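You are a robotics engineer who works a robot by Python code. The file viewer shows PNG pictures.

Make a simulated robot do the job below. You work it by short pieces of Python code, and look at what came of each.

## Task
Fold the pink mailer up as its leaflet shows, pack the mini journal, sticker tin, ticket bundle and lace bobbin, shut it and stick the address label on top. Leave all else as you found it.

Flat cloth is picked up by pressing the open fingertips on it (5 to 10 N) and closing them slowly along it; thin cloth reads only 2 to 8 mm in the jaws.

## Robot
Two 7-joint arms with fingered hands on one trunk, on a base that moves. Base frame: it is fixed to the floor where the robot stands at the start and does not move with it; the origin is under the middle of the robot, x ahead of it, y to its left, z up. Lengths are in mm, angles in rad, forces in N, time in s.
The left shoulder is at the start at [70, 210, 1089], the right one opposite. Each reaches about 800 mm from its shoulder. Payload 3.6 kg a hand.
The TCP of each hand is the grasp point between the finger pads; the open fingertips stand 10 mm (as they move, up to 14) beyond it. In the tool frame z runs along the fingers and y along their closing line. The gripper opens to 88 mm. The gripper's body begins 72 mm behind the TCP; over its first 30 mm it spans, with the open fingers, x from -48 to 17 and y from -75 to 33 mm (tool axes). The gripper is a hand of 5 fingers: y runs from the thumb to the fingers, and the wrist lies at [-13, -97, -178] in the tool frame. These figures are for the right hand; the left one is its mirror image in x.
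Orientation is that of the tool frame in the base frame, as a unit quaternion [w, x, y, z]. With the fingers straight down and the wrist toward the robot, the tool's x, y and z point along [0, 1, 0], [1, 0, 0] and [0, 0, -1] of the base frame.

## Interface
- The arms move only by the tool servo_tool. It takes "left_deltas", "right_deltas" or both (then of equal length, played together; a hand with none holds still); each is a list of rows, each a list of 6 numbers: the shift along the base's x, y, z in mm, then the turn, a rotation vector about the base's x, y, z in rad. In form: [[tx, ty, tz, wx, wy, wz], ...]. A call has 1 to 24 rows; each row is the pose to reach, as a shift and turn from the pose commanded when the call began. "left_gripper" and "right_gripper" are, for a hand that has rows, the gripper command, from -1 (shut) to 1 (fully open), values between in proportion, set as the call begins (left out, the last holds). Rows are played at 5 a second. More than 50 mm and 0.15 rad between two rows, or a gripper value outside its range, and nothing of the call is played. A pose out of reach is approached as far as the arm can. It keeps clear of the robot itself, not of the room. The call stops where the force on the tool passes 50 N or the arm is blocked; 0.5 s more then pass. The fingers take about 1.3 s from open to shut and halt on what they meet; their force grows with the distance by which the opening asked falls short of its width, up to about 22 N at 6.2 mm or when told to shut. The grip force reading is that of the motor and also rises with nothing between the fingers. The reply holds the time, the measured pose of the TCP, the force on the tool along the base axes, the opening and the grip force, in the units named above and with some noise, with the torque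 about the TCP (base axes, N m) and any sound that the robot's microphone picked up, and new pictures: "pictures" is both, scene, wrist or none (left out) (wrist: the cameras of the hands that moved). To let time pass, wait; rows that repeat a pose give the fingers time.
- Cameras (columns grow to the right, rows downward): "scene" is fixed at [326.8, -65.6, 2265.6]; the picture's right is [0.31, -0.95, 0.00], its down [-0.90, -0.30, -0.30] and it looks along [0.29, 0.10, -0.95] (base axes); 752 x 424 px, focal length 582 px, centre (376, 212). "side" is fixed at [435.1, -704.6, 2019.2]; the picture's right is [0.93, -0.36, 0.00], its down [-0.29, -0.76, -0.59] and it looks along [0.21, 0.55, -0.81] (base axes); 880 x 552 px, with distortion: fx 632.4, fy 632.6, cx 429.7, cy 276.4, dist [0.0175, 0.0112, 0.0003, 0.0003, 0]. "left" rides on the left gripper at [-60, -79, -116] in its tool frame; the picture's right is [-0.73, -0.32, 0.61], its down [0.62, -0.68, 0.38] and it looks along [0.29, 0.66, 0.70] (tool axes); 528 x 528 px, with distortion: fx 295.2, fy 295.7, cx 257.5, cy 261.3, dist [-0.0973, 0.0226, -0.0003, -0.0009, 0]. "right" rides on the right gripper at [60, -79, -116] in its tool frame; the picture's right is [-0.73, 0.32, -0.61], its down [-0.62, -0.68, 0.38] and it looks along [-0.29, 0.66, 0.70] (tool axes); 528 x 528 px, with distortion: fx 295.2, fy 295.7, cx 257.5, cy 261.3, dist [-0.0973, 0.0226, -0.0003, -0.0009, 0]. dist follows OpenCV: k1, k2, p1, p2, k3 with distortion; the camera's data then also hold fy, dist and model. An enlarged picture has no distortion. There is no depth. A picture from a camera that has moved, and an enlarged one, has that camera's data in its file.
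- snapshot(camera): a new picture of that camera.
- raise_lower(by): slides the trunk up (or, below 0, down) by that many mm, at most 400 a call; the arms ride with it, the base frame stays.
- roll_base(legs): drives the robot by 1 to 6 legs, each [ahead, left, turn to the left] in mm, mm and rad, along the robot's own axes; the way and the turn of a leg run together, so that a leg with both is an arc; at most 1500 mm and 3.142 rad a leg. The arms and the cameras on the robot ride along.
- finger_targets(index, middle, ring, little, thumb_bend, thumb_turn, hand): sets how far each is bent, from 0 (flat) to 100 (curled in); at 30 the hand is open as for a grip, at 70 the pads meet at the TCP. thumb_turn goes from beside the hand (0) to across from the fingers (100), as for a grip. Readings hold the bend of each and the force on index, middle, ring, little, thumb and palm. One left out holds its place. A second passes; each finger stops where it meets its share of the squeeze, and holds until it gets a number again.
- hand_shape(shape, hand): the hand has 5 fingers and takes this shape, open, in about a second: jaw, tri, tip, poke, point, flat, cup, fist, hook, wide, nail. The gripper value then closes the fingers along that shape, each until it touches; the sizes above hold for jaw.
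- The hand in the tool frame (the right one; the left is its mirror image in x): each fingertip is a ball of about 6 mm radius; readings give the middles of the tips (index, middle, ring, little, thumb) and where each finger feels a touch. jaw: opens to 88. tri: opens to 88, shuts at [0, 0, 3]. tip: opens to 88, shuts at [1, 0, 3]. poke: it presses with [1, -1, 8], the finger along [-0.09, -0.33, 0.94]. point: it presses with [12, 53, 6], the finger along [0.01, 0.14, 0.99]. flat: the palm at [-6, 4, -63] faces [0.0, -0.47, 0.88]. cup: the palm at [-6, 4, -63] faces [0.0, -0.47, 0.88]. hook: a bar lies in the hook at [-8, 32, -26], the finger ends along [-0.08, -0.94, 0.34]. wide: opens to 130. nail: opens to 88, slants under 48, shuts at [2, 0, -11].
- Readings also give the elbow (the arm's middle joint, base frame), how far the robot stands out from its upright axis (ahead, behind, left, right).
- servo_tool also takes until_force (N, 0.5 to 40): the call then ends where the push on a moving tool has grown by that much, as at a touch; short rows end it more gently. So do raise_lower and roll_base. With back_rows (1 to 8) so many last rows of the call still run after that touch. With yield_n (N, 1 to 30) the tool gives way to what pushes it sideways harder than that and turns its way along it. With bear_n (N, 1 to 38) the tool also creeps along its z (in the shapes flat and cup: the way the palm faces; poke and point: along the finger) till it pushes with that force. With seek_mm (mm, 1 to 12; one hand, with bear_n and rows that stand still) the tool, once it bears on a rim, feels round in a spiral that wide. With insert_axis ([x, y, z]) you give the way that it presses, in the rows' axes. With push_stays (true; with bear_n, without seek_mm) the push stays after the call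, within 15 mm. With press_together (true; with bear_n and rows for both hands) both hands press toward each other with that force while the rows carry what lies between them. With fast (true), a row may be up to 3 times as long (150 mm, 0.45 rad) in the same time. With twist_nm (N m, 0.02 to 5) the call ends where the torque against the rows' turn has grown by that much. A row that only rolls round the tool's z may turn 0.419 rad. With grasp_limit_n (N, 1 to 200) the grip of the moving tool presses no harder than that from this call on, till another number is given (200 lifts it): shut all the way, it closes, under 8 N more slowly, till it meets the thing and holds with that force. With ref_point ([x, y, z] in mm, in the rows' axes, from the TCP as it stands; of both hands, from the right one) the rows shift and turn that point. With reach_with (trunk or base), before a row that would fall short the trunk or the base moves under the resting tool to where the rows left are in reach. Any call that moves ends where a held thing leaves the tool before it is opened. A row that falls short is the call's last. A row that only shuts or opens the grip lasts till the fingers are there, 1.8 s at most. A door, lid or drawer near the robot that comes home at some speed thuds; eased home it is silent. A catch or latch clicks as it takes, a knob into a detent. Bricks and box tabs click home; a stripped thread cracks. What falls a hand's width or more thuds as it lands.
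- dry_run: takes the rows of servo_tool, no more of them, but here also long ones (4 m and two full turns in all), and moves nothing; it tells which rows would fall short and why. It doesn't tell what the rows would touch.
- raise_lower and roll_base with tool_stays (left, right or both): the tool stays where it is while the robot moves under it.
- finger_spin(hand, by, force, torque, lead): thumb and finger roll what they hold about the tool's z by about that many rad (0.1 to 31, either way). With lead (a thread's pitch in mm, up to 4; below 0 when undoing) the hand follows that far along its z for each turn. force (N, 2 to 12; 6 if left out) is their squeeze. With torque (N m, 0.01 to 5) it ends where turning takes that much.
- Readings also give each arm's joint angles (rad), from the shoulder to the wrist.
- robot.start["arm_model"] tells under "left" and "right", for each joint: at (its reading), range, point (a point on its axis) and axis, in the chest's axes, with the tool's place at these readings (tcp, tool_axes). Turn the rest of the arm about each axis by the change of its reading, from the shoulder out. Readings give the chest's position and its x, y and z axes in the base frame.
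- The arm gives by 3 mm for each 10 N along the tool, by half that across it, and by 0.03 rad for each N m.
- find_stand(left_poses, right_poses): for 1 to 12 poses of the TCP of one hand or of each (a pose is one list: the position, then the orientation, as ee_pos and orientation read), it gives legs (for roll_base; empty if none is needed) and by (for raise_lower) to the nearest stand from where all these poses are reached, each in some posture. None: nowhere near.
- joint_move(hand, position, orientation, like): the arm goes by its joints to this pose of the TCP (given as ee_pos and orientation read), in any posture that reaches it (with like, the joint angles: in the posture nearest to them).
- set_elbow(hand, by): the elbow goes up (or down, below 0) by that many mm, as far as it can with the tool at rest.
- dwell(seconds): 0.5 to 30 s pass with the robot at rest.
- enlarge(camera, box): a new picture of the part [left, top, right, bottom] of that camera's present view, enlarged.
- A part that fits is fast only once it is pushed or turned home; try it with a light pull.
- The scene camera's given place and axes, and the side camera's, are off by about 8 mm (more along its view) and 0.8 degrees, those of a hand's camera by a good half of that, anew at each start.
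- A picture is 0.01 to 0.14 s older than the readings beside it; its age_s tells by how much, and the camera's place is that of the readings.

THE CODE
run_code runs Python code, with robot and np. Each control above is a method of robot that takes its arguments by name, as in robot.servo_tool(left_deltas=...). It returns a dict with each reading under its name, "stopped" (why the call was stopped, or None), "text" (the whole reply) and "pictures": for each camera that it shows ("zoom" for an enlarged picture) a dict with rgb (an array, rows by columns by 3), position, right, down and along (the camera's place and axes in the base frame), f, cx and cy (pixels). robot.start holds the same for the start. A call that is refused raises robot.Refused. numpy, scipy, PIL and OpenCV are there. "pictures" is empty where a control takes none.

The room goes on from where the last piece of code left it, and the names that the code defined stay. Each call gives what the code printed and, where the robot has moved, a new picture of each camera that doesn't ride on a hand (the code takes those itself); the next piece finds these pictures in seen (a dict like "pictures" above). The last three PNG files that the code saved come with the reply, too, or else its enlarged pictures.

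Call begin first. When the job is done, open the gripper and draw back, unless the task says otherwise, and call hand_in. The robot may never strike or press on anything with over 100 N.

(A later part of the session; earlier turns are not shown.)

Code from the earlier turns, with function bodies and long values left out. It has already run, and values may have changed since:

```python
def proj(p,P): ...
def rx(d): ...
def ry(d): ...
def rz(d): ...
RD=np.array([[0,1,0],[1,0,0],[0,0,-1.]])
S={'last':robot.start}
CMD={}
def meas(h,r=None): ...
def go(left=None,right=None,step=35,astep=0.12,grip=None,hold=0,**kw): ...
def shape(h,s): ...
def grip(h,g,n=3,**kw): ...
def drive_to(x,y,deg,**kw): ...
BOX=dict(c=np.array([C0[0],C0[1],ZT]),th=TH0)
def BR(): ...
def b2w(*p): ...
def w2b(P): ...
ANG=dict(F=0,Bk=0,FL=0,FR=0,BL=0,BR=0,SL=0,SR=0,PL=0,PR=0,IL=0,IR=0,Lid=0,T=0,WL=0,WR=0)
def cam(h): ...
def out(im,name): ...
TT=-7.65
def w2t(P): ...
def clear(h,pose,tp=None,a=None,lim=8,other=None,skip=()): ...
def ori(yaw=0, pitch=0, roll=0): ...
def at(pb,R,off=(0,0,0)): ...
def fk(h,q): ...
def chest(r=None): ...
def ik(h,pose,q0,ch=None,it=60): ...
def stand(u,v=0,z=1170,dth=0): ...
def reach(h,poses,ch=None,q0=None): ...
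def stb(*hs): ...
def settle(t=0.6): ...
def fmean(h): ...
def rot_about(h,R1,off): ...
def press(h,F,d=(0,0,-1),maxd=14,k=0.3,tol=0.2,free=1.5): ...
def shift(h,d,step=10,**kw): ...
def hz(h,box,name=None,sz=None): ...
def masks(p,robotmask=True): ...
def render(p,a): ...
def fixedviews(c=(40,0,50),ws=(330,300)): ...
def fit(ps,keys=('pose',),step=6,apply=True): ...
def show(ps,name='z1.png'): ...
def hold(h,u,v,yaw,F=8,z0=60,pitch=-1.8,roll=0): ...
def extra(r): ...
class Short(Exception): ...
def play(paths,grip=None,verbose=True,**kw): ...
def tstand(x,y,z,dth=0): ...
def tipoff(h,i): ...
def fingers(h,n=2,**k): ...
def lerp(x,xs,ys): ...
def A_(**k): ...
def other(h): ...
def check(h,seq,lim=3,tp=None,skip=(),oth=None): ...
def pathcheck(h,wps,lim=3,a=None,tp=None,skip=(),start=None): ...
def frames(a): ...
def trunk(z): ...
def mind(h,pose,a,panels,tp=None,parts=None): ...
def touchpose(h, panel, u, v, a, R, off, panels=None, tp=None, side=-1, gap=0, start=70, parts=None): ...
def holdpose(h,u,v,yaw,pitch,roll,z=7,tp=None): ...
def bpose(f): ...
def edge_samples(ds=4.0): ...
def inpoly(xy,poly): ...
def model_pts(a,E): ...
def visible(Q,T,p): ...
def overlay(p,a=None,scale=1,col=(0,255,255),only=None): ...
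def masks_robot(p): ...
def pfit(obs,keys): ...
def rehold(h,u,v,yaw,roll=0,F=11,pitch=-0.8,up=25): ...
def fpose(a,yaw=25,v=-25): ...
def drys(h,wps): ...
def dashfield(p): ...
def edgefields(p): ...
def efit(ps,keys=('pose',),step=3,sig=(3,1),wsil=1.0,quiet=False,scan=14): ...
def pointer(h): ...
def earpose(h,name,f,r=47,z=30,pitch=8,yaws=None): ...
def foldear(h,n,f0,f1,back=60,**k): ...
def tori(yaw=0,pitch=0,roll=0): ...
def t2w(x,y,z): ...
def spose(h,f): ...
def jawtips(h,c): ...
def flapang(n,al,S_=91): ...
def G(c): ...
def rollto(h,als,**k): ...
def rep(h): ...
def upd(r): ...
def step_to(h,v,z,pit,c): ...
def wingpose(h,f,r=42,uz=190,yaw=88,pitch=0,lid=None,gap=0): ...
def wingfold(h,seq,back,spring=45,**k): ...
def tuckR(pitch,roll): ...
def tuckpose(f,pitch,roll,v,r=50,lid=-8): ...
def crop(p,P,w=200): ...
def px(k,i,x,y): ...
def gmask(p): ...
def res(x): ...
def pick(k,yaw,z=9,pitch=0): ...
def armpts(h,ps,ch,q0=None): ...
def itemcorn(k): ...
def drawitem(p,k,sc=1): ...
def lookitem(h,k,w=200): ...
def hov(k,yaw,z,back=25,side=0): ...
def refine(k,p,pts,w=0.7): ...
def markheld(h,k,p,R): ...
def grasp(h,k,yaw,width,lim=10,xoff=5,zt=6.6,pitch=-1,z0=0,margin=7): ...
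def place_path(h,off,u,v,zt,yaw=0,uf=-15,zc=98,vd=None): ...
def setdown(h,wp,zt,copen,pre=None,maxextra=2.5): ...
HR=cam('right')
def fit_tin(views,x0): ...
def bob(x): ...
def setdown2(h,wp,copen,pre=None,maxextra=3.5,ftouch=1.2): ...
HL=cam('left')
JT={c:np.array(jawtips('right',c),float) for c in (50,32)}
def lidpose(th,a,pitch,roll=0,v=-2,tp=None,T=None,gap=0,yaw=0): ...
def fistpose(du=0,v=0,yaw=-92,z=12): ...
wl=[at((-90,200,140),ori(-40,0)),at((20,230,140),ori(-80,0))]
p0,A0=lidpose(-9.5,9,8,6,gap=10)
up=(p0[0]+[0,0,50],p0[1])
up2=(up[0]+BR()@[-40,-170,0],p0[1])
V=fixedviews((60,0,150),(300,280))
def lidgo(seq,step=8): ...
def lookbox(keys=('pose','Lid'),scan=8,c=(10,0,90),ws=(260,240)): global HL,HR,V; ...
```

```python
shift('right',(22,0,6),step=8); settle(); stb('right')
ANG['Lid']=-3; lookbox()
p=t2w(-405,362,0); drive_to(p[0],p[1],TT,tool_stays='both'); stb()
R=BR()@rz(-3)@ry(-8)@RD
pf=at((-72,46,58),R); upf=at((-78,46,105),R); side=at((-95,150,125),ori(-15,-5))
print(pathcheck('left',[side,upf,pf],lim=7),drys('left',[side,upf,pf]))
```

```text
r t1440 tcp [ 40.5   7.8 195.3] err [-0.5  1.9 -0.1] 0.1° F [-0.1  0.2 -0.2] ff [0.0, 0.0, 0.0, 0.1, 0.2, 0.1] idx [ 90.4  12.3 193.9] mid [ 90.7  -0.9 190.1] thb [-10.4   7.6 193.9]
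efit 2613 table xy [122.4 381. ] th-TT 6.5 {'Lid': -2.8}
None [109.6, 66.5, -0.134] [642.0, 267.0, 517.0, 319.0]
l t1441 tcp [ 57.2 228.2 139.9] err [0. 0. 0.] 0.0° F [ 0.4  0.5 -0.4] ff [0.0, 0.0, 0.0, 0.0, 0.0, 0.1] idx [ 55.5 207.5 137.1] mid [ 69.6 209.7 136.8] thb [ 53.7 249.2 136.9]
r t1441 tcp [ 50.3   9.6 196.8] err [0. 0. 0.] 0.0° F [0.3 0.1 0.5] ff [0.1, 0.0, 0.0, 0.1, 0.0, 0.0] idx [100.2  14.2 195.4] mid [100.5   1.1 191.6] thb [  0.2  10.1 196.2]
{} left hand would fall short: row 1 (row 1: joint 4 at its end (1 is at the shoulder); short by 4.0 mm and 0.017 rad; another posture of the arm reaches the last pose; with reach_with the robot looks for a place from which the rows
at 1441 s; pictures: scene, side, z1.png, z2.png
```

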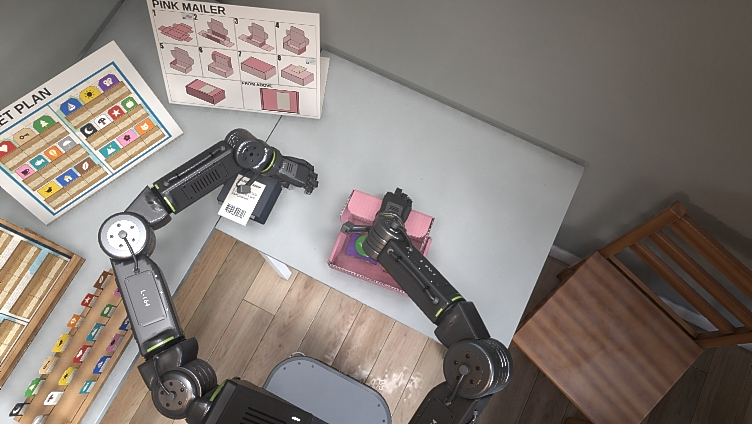

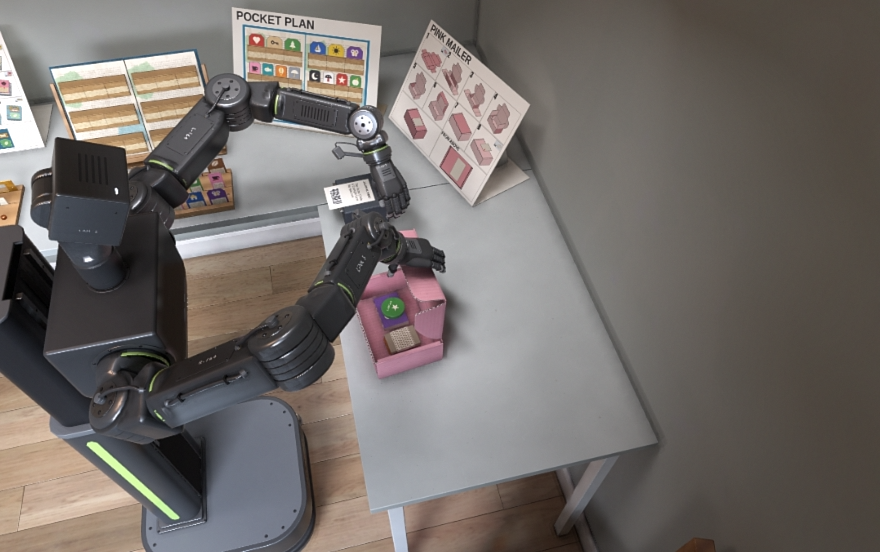

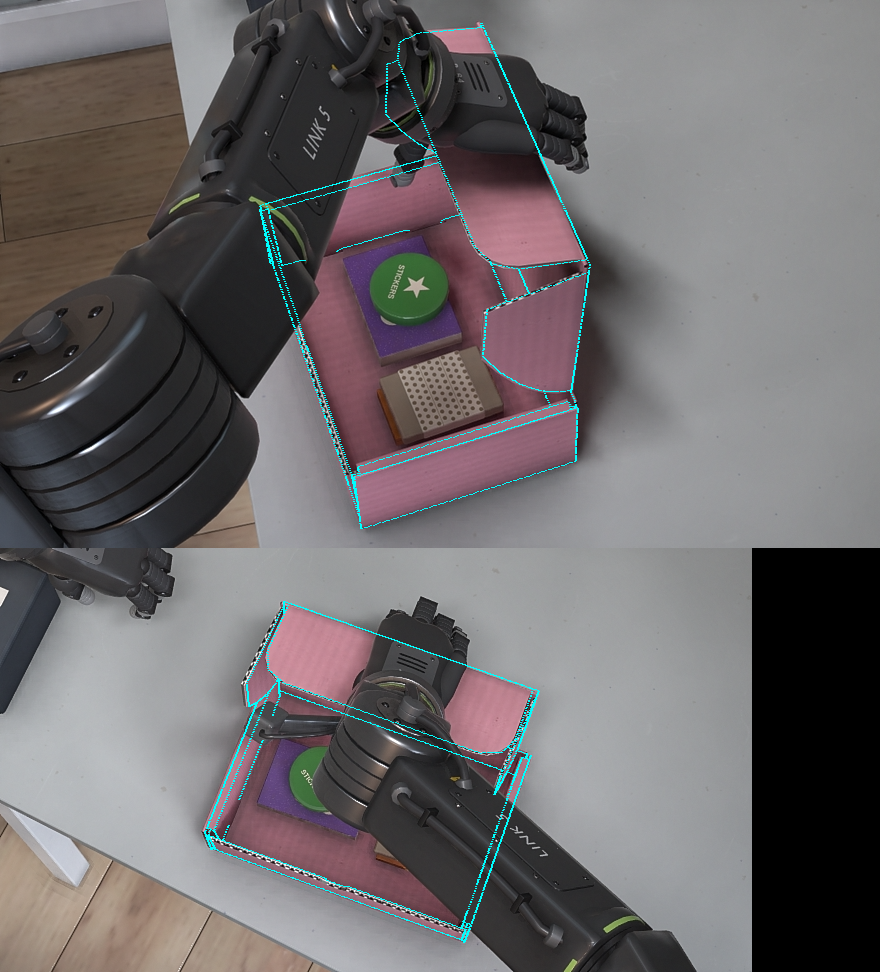

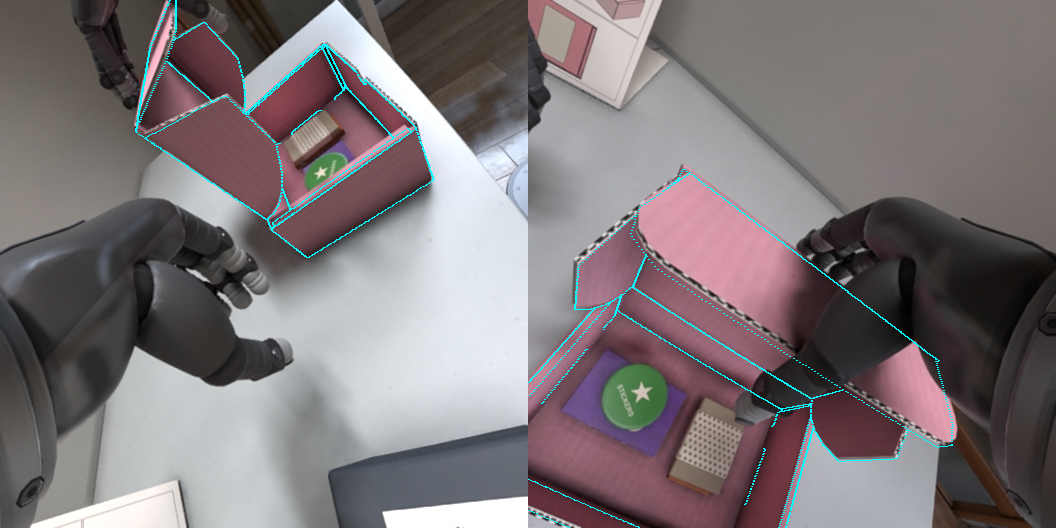

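```python
side=at((-65,155,112),ori(-12,-3)); upf=at((-74,46,100),R)
c=pathcheck('left',[side,upf,pf],lim=7); d=drys('left',[side,upf,pf]); print(c,d); assert d.startswith('every')
go(left=[side,upf],step=25); go(left=pf,step=10); stb('left')
grip('left',-1,n=5,grasp_limit_n=14); rep('left')
shift('left',(18,0,0),step=6); BOX['c']=b2w(18,0,0)
print(press('left',5,maxd=5)); stb()
lookbox()
```

```text
{} every row is in reach
l t1447 tcp [-71.   47.6  57.6] err [ 1.   1.6 -0.4] 0.2° F [ 0.8 -0.2 -0.3] ff [0.0, 0.0, 0.1, 0.1, 0.0, 0.0] idx [-51.   41.4  57.7] mid [-49.9  55.7  57.4] thb [-91.6  48.9  51.6]
l t1450 tcp [-72.2  47.6  57.6] err [-0.2  1.6 -0.4] 0.1° F [-0.4  0.1 -0. ] ff [7.1, 3.1, 1.4, 0.4, 11.8, 0.0] idx [-69.6  45.5  54.8] mid [-69.6  56.2  55.2] thb [-81.3  48.6  54. ]
    gap 0.0 grip 14.0
4.0
l t1455 tcp [-71.8  46.7  57.2] err [0.2 0.7 0.8] 0.1° F [-1.8  0.4  4. ] ff [8.8, 2.1, 0.5, 0.0, 13.0, 0.1] idx [-69.   42.   54.4] mid [-69.3  55.5  54. ] thb [-80.9  47.6  53.6]
r t1455 tcp [ 32.6   7.5 196.3] err [ 0.3 -2.1 -0.5] 0.2° F [ 0.5  0.3 -0.1] ff [0.0, 0.1, 0.0, 0.1, 0.0, 0.1] idx [ 81.8  12.3 194.3] mid [ 82.8  -1.1 191.1] thb [-17.5   8.1 195.7]
efit 2473 table xy [142.7 387.9] th-TT 11.0 {'Lid': 1.2}
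at 1455 s; pictures: scene, side, z1.png, z2.png
```

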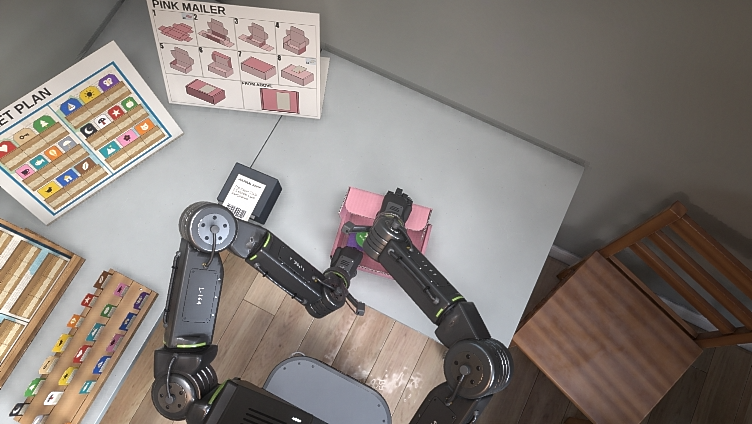

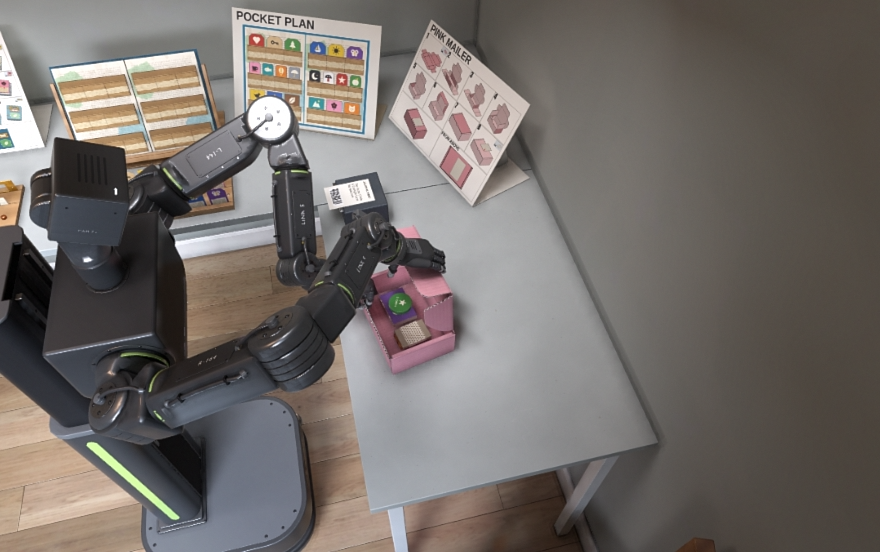

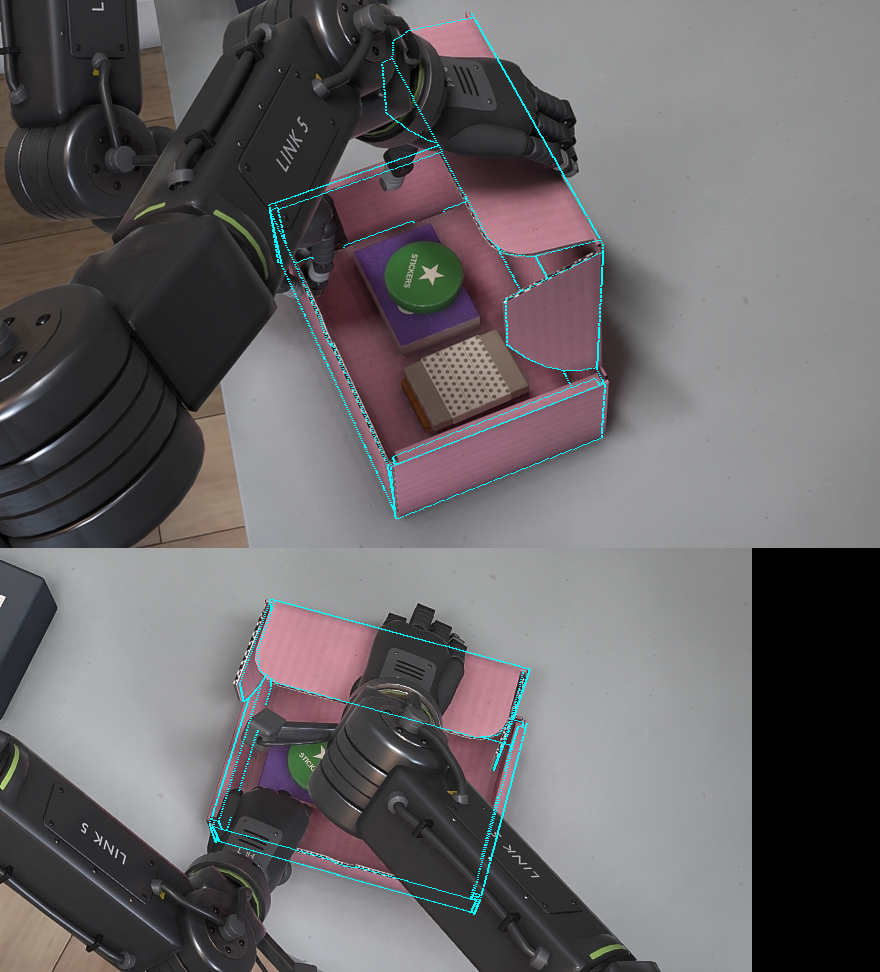

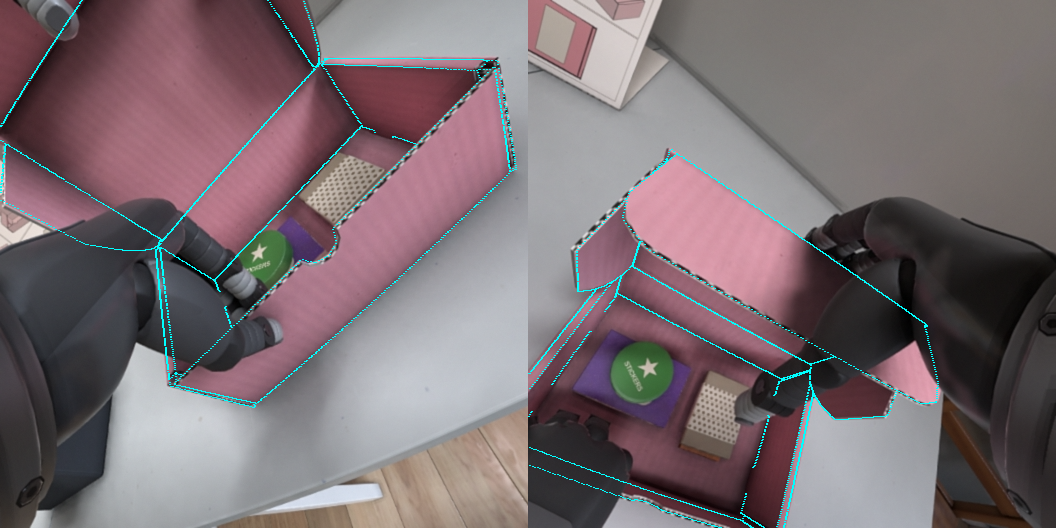

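```python
print(press('left',7,maxd=4))
for th,a,p_ in ((20,27,0),(33,32,-4),(38,33,-5)):
    ps,A=lidpose(th,a,p_,6); print('    ',th,clear('left',meas('left'),a=A,lim=14,other=(ps,JT[50]),skip=('F','FL','IL','PL','SL')))
lidgo([(2,16,3,6),(10,19,2,6),(20,22,0,6)]); stb('left')
lidgo([(27,24,-2,6),(33,26,-4,6)]); stb('left')
lookbox()
zl=hz('left',[60,130,260,330],'z3.png')
```

```text
5.8
     20 {}
     33 {}
     38 {'palm-T': 5.6, 'palm-o.thumb': 20.7, 'wrist-o.cam': 20.8}
r t1463 tcp [ -8.3   5.7 190. ] err [ 0.7 -0.7  0.6] 0.4° F [ 1.5 -0.2  1.5] ff [1.9, 0.1, 0.0, 0.0, 0.0, 0.0] idx [ 32.2  10.6 185.2] mid [ 41.9  -2.9 184.6] thb [-58.4   6.2 189.6]
l t1463 tcp [-70.2  46.6  57.5] err [ 1.3 -0.5  2.7] 0.2° F [-1.3  1.3  6.5] ff [11.3, 2.2, 0.9, 0.1, 15.1, 0.1] idx [-70.   40.8  54.9] mid [-68.8  55.7  55.5] thb [-78.6  47.9  53.9]
r t1465 tcp [-32.2   5.6 172.2] err [ 0.  -0.8 -0.1] 0.4° F [2.  0.2 1.4] ff [1.9, 0.0, 0.0, 0.0, 0.0, 0.0] idx [  7.9  11.3 171.2] mid [ 18.   -3.2 172.2] thb [-82.1   6.1 168.1]
l t1465 tcp [-70.2  46.5  57.4] err [ 1.3 -0.6  2.6] 0.2° F [-2.7 -0.4  5.8] ff [9.6, 1.7, 1.2, 0.0, 14.4, 0.0] idx [-69.   42.6  54.3] mid [-67.6  55.2  55.5] thb [-80.   47.3  53.5]
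efit 842 table xy [143.9 387.7] th-TT 11.3 {'Lid': 33.8}
at 1468 s; pictures: scene, side, z1.png, z2.png, z3.png
```

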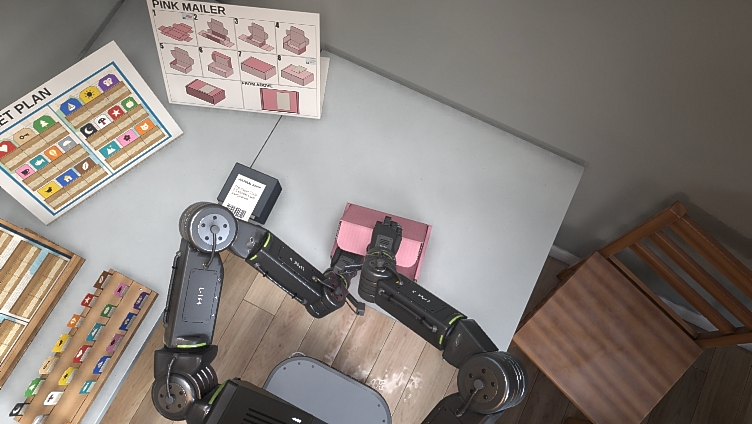

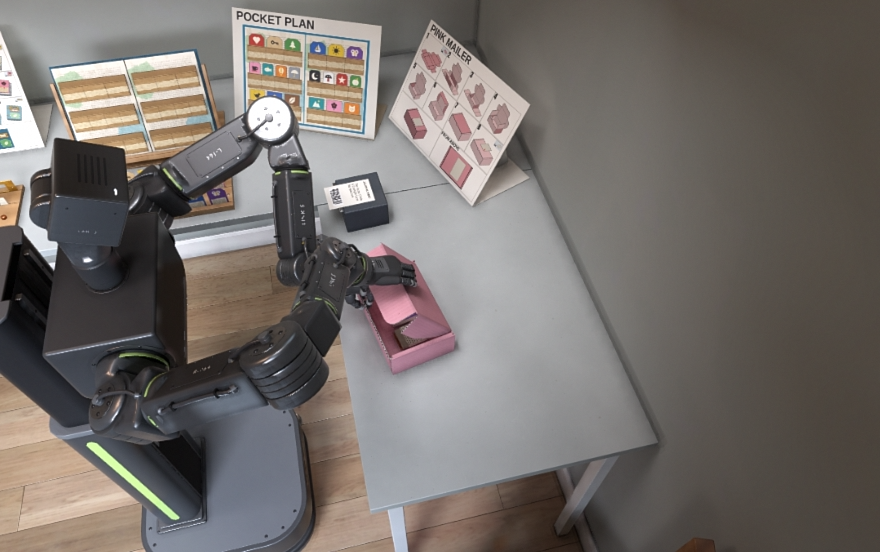

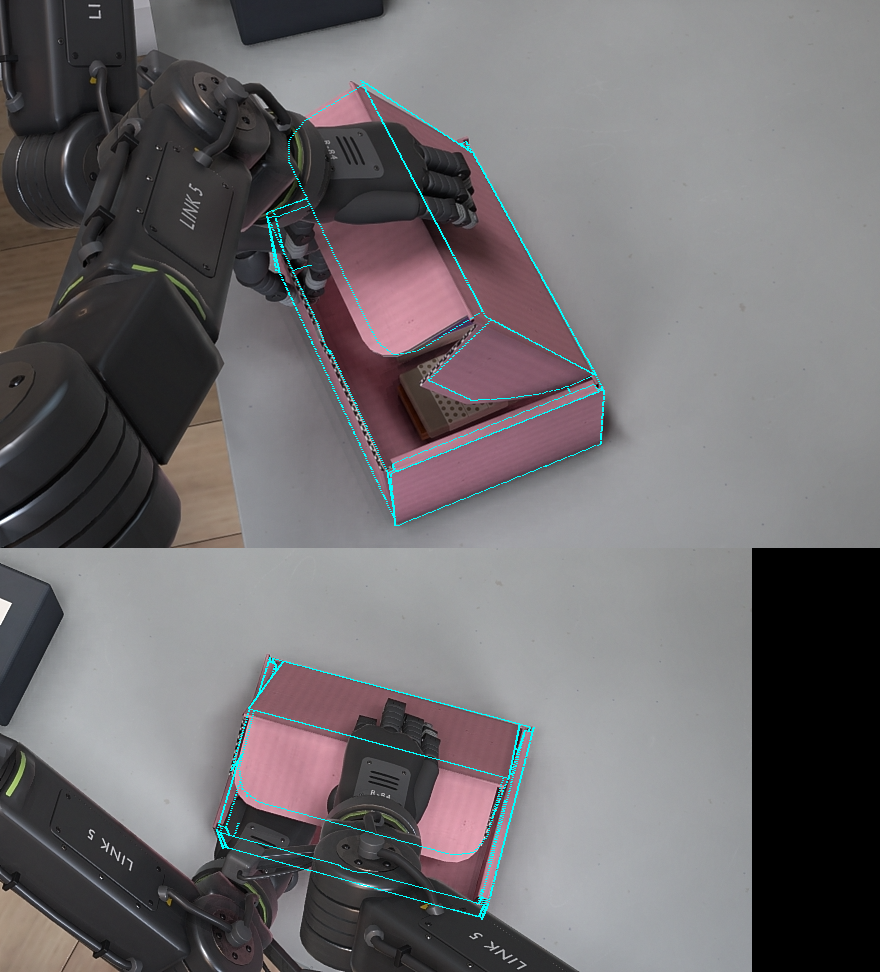

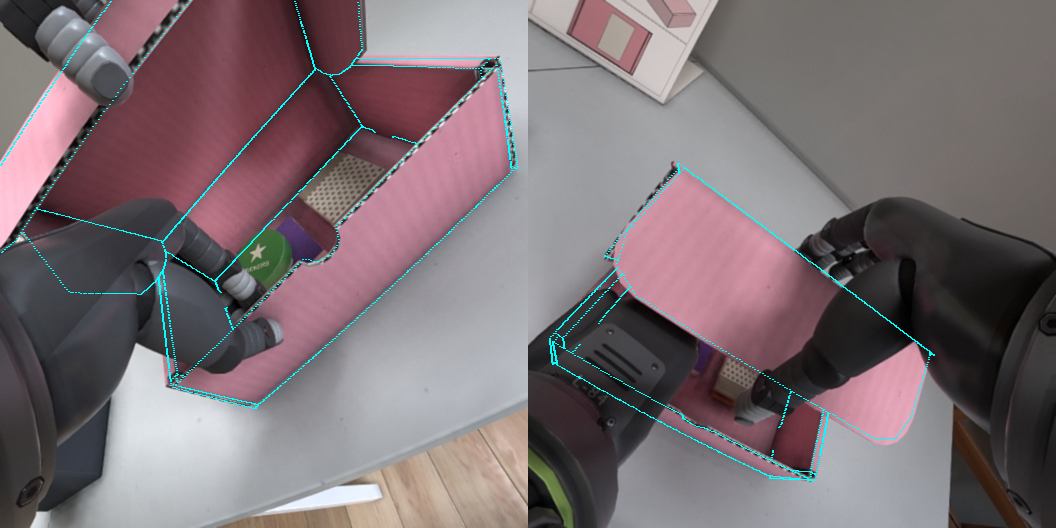

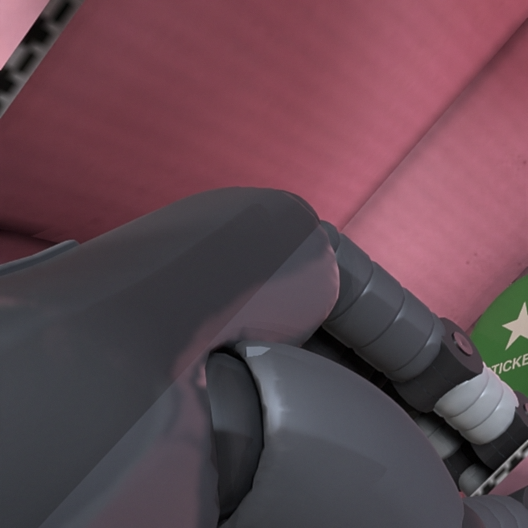

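```python
efit(V+[HL,HR],('T','WL','WR'),scan=6)
wl=[at((-74,47,64),ori(-7,-16)),at((-80,48,78),ori(-7,-26)),at((-100,52,88),ori(-7,-30)),at((-108,110,92),ori(-10,-20)),at((-70,175,100),ori(-25,-5))]
c=pathcheck('left',wl,lim=9,tp=jawtips('left',16)); d=drys('left',wl); print(c,d)
```

```text
efit 788 table xy [143.9 387.7] th-TT 11.3 {'T': 77.0, 'WL': 84.0, 'WR': 93.0}
{'thumb-F': 7.7, 'index-F': 6.0, 'middle-F': 8.1} left hand would fall short: row 3, 4, 5 (row 3: joint 3, 6 at its end (1 is at the shoulder); short by 15.0 mm and 0.052 rad; another posture of the arm reaches the last pose; with reach_with the robot looks for a place from which
at 1470 s; pictures: scene, side
```

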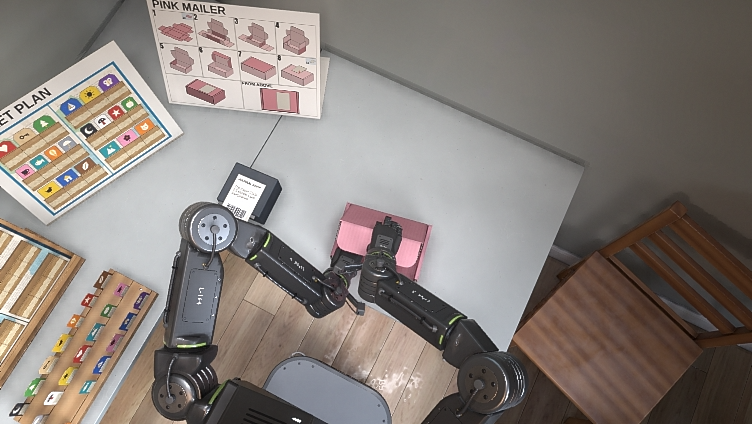

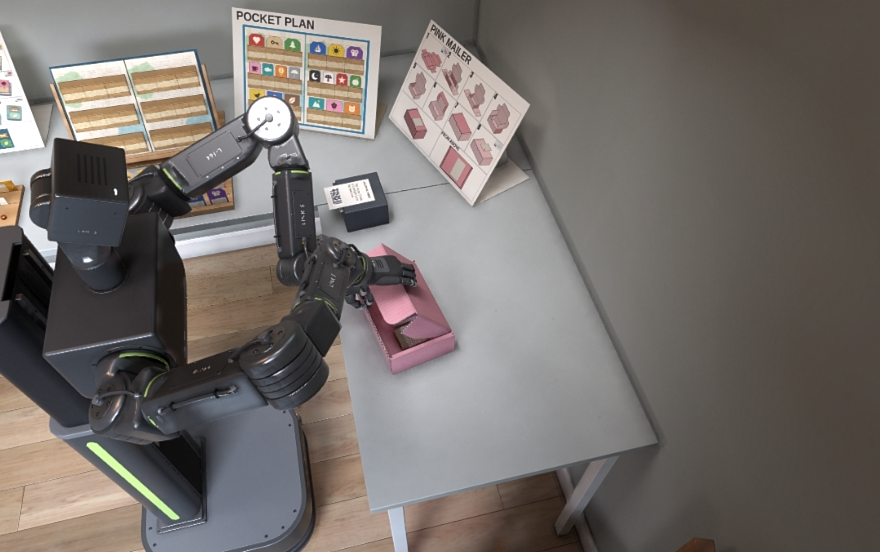

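```python
def O(y,p,r): return BR()@rz(y)@ry(p)@rx(r)@RD
C_=[[at((-74,47,66),O(-10,-13,-3)),at((-77,48,81),O(-15,-17,-6)),at((-92,65,88),O(-30,-15,-6)),at((-90,120,92),O(-50,-10,0)),at((-65,185,100),O(-65,-3,0))],
    [at((-74,47,66),O(-10,-12,-5)),at((-78,48,82),O(-15,-14,-12)),at((-95,70,88),O(-35,-10,-10)),at((-92,130,92),O(-60,-5,0)),at((-65,190,100),O(-70,-3,0))],
    [at((-74,47,66),O(-8,-12,0)),at((-78,48,82),O(-12,-15,0)),at((-92,60,86),O(-30,-10,0)),at((-92,130,90),O(-65,-5,0)),at((-65,190,100),O(-75,-3,0))]]
for wl in C_: print(pathcheck('left',wl,lim=10,tp=jawtips('left',16)),drys('left',wl))
```

```text
{'index-F': 7.2, 'thumb-F': 7.7, 'palm-T': 2.7, 'index-T': 7.5, 'middle-T': 3.9, 'ring-T': 5.7, 'little-T': 9.7} every row is in reach
{'index-F': 6.7, 'thumb-F': 7.7, 'palm-T': -0.1, 'middle-F': 8.0, 'index-T': 4.7, 'middle-T': 2.7, 'ring-T': 6.6, 'little-WL': 7.0} every row is in reach
{'index-F': 7.2, 'thumb-F': 8.0, 'middle-F': 8.6, 'palm-T': 2.2, 'middle-T': 3.4, 'ring-T': 2.7, 'little-T': 4.6, 'index-T': 7.1, 'little-WL': 7.3} every row is in reach
at 1474 s; pictures: scene, side
```

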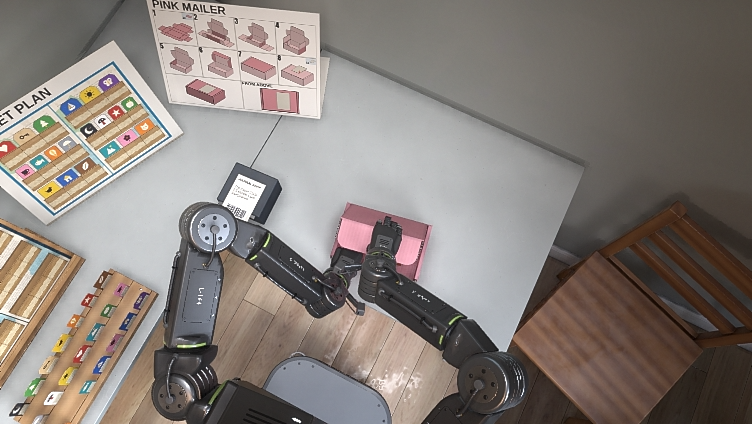

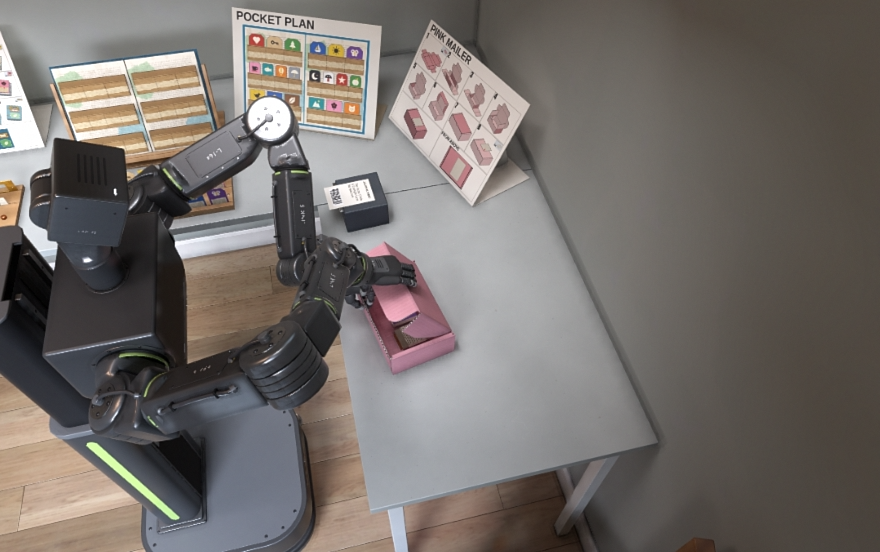

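```python
lidgo([(33,32,-4,6)],step=4); stb('left')
try:
    shift('left',(0,0,2.5)); grip('left',G(15),n=4,grasp_limit_n=200); stb()
except Short as e: print(e)
wl=[at((-75,47,66),O(-10,-14,-3)),at((-80,48,80),O(-15,-19,-5)),at((-96,65,86),O(-30,-16,-5)),at((-92,120,90),O(-50,-10,0)),at((-65,190,100),O(-65,-3,0))]
d=drys('left',wl); print(d)
go(left=wl if d.startswith('every') else C_[0],step=14); stb()
lookbox(scan=10)
```

```text
r t1476 tcp [-28.9   5.9 166.5] err [ 0.2 -0.5 -0.7] 0.3° F [ 0.5 -0.5  0.9] ff [0.1, 0.9, 0.0, 0.0, 0.1, 0.1] idx [ 21.4  10.2 168.4] mid [ 21.3  -2.7 166.6] thb [-78.8   6.2 162.3]
l t1476 tcp [-71.1  47.6  57.3] err [ 1.2 -0.4  2.5] 0.2° F [-2.4  0.4  5.3] ff [9.5, 2.2, 0.9, 0.2, 14.8, 0.0] idx [-69.1  43.1  54.4] mid [-68.5  56.2  55.4] thb [-79.7  48.9  54.5]
l t1479 tcp [-70.9  47.8  56.2] err [ 1.4 -0.2 -1.1] 0.2° F [-0.3  0.3  0.3] ff [0.1, 0.1, 0.0, 0.0, 0.1, 0.1] idx [-56.8  41.   55.3] mid [-55.3  54.4  55.4] thb [-85.7  50.   52.5]
r t1479 tcp [-28.5   5.6 166.2] err [ 0.6 -0.8 -1. ] 0.3° F [ 0.7 -0.1  1. ] ff [0.1, 0.8, 0.1, 0.1, 0.1, 0.0] idx [ 21.8   9.8 168. ] mid [ 21.7  -3.1 166.2] thb [-78.4   6.1 162.1]
every row is in reach
l t1483 tcp [-64.4 190.6 100.9] err [0.6 0.6 0.9] 0.4° F [ 0.5  0.2 -0.9] ff [0.0, 0.1, 0.0, 0.0, 0.0, 0.0] idx [-62.5 175.2  98.8] mid [-50.5 181.2  98.8] thb [-70.7 204.5  98.5]
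r t1483 tcp [-28.3   6.1 166.2] err [ 0.8 -0.3 -1. ] 0.3° F [0.6 0.4 1.5] ff [0.0, 0.7, 0.1, 0.0, 0.0, 0.0] idx [ 22.1  10.3 168. ] mid [ 21.9  -2.6 166.2] thb [-78.2   6.6 162.1]
efit 1061 table xy [142.  387.7] th-TT 10.4 {'Lid': 29.0}
at 1483 s; pictures: scene, side, z1.png, z2.png
```

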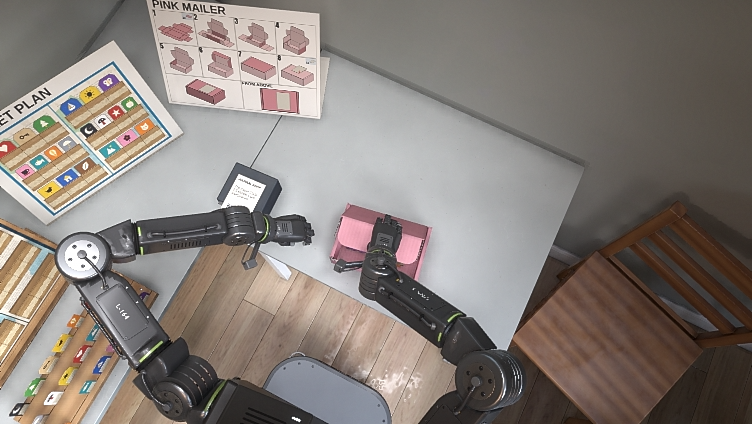

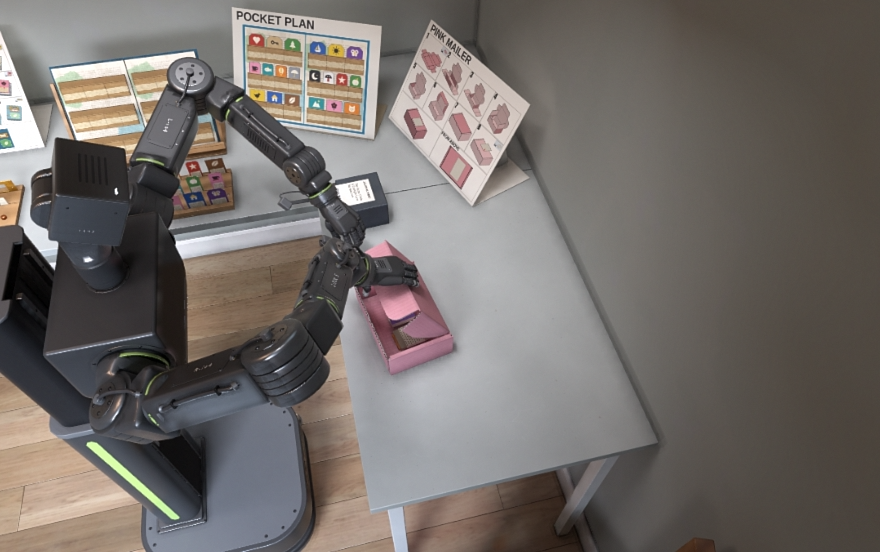

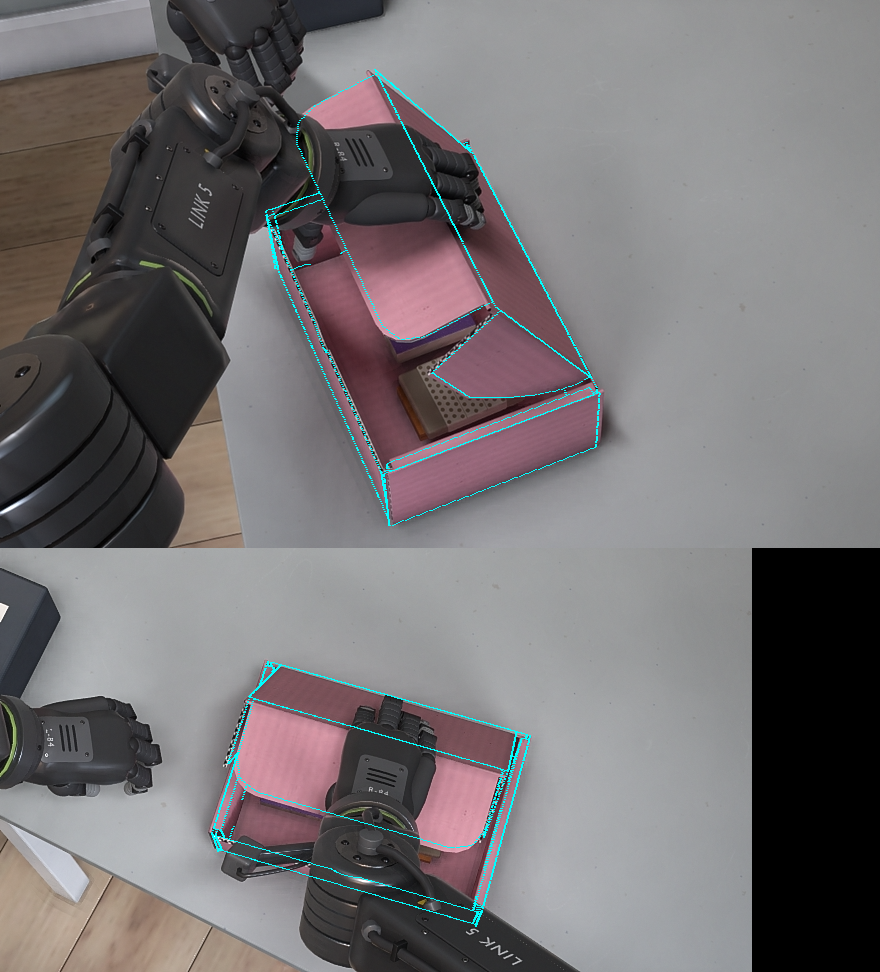

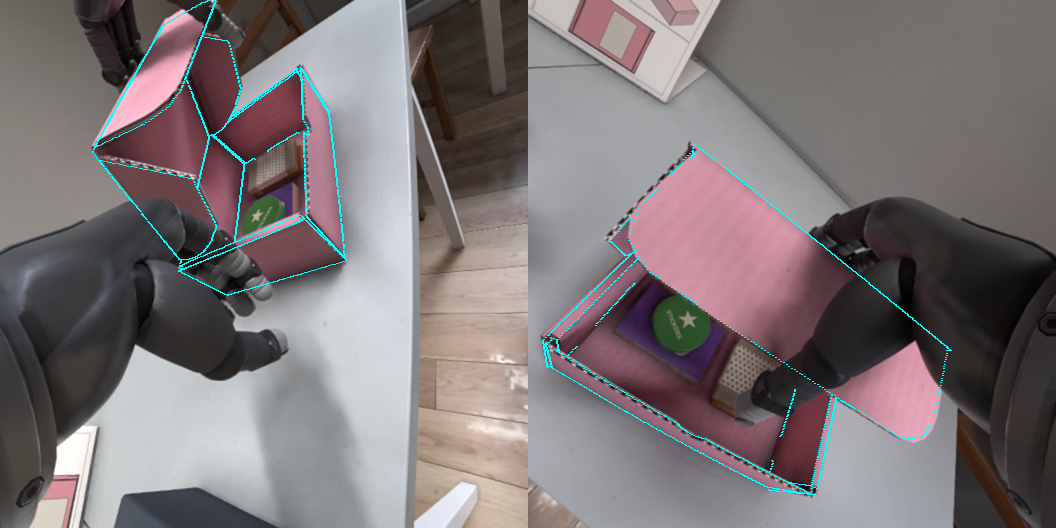

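```python
go(left=at((75,215,105),ori(-88,0)))
for th,a,pt in ((36,34,-5),(40,36,-6),(44,38,-7)):
    lidgo([(th,a,pt,6)],step=4)
    if np.linalg.norm(fmean('right'))>5: print('high force'); break
lookbox(('pose','Lid','WL'),scan=8)
u,v=proj(HL,b2w(30,100,80)); print(u,v); zl=hz('left',[int(u-70),int(max(v-70,0)),int(u+70),int(max(v-70,0)+140)],'z3.png')
```

```text
r t1489 tcp [-33.3   6.5 160.4] err [-0.5  0.1 -1.4] 0.4° F [0.4 0.4 0.3] ff [0.3, 0.2, 0.1, 0.0, 0.0, 0.0] idx [ 15.5  10.9 162.2] mid [ 17.1  -2.7 159.4] thb [-83.2   6.9 155.7]
r t1491 tcp [-37.    6.8 153.4] err [ 0.7  0.4 -1.9] 0.1° F [ 0.9 -0.6  2. ] ff [1.8, 0.6, 0.0, 0.0, 0.5, 0.0] idx [ 12.7  11.8 157. ] mid [ 12.8  -2.9 154.7] thb [-87.5   7.2 148. ]
r t1493 tcp [-41.9   7.1 149. ] err [0.2 0.7 0.4] 0.3° F [ 0.5 -0.3  2.6] ff [2.1, 1.7, 0.4, 0.1, 2.6, 0.0] idx [  7.7  11.8 153.6] mid [  9.2  -1.8 151.1] thb [-91.3   7.8 141.2]
efit 249 table xy [123.5 383.7] th-TT 9.3 {'Lid': 32.0, 'WL': 85.5}
297.1859507391569 156.8832874758054
at 1496 s; pictures: scene, side, z1.png, z2.png, z3.png
```

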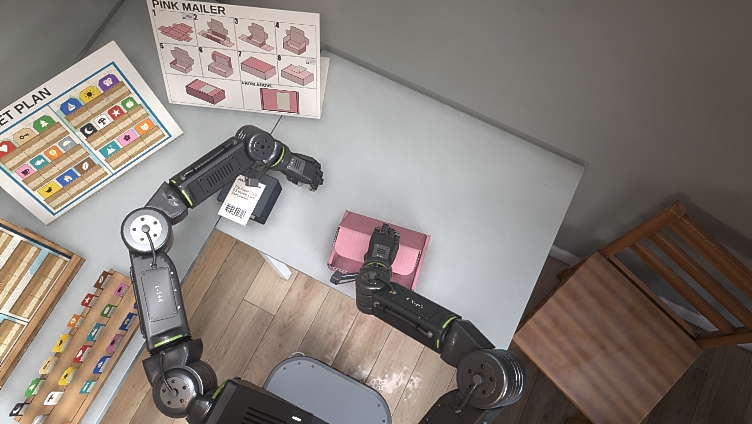

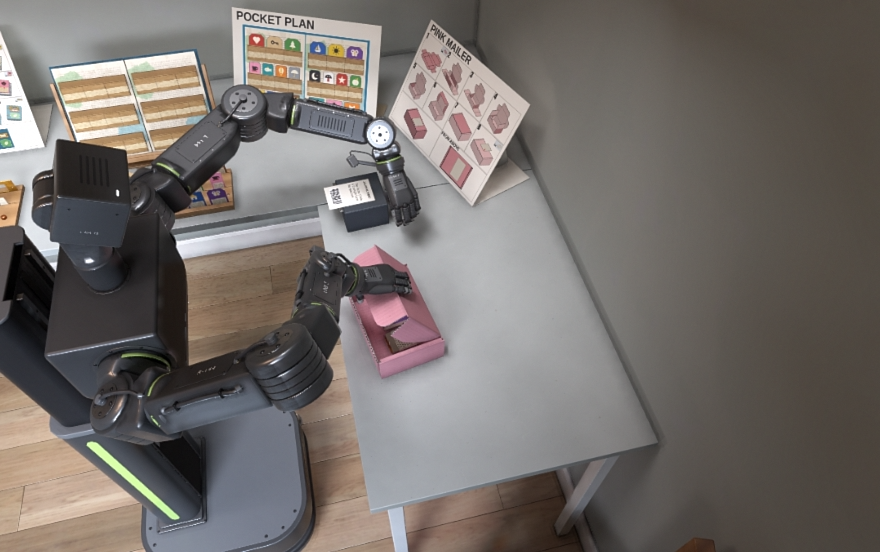

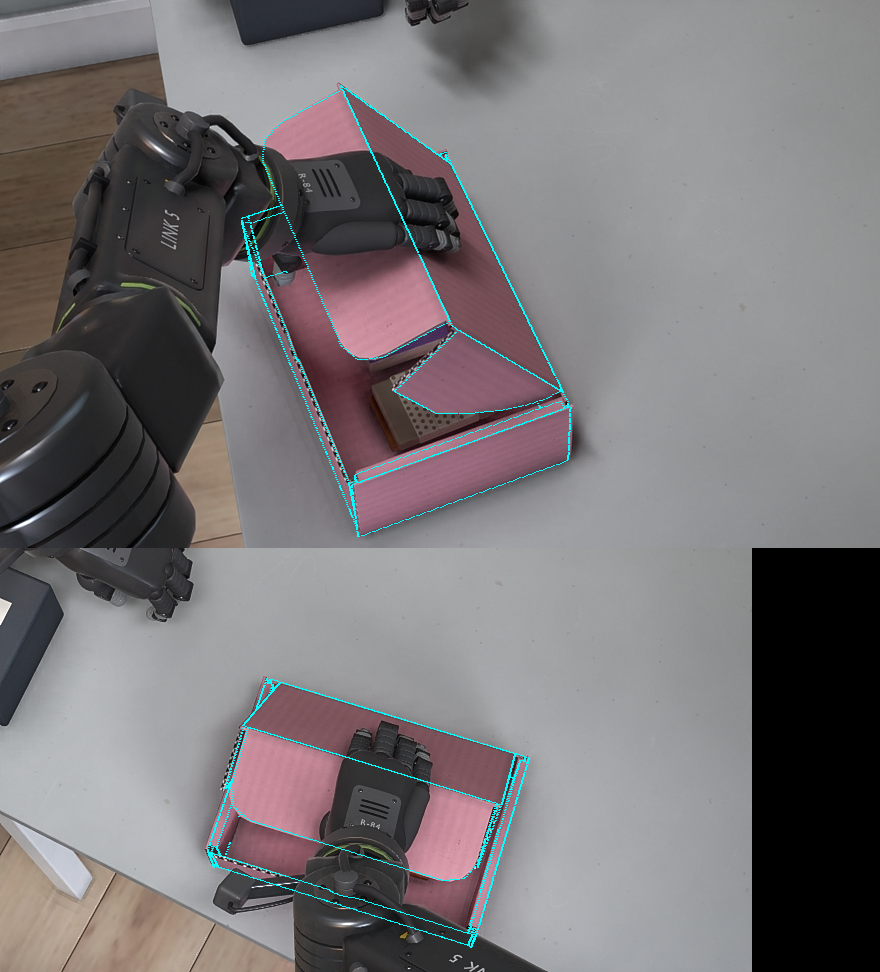

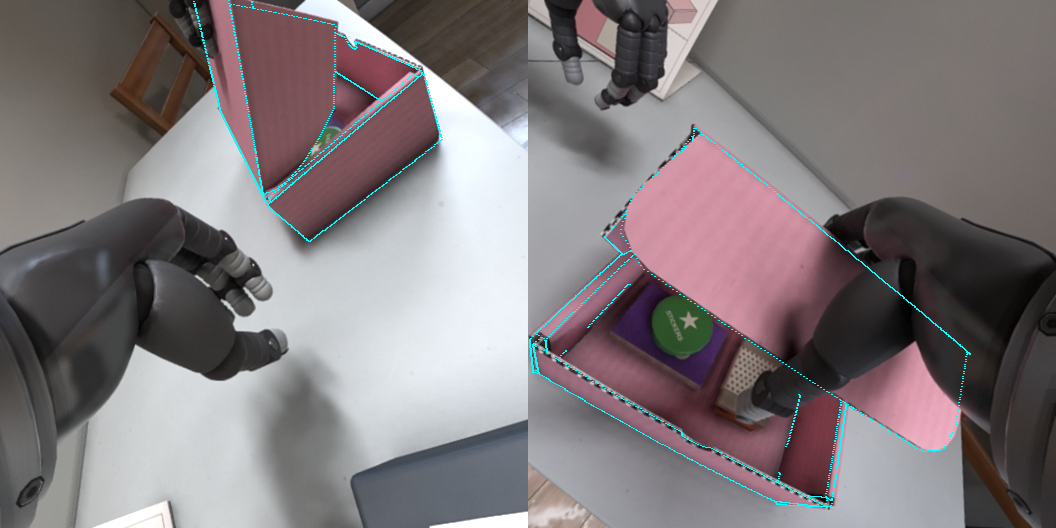

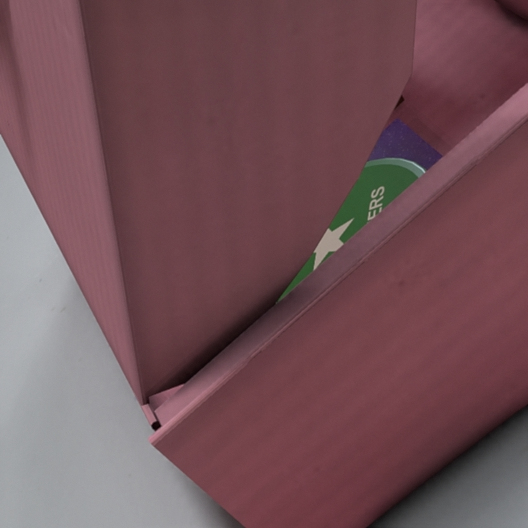

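```python
def hingerot(ps,deg):
    Hp=b2w(71.5,0,70); Rm=BR()@ry(-deg)@BR().T
    return (Hp+Rm@(ps[0]-Hp),Rm@ps[1])
base=CMD['right']
print(np.round(w2b(hingerot(base,15)[0]),1),drys('right',[hingerot(base,d) for d in (5,10,16)]))
for d in (5,10,16):
    try: go(right=hingerot(base,d),step=4); settle(); stb('right')
    except Short as e: print(e); break
    if np.linalg.norm(fmean('right'))>6: print('high force'); break
ANG['Lid']=32+d; lookbox(('pose','Lid','T','WL'),scan=10)
u,v=proj(HL,b2w(20,100,80)); zl=hz('left',[int(u-70),int(max(v-70,0)),int(u+70),int(max(v-70,0)+140)],'z3.png')
```

```text
[-40.4   6.5 121.4] every row is in reach
r t1500 tcp [-30.7   5.9 141.9] err [-0.9 -0.6  1.9] 0.6° F [ 0.9 -0.3  3.6] ff [5.9, 0.0, 0.0, 0.0, 3.1, 0.0] idx [ 15.2  12.2 149.5] mid [ 19.   -2.1 147.9] thb [-77.3   5.8 130.3]
r t1501 tcp [-35.1   6.7 132.3] err [0.5 0.1 1.3] 0.7° F [0.7 0.6 4.6] ff [6.4, 0.0, 0.1, 0.0, 2.9, 0.1] idx [ 10.   12.9 143.8] mid [ 13.9  -1.4 142.6] thb [-80.3   5.8 117. ]
r t1503 tcp [-41.4   6.5 119.6] err [-0.  -0.   0.2] 0.7° F [-0.7  1.2  5. ] ff [6.2, 0.0, 0.1, 0.1, 3.0, 0.1] idx [  2.2  13.  135.8] mid [  6.3  -1.3 135. ] thb [-84.7   5.5  99.7]
efit 86 table xy [120.  383.2] th-TT 9.6 {'Lid': 47.2, 'T': 79.0, 'WL': 87.8}
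at 1506 s; pictures: scene, side, z1.png, z2.png, z3.png
```

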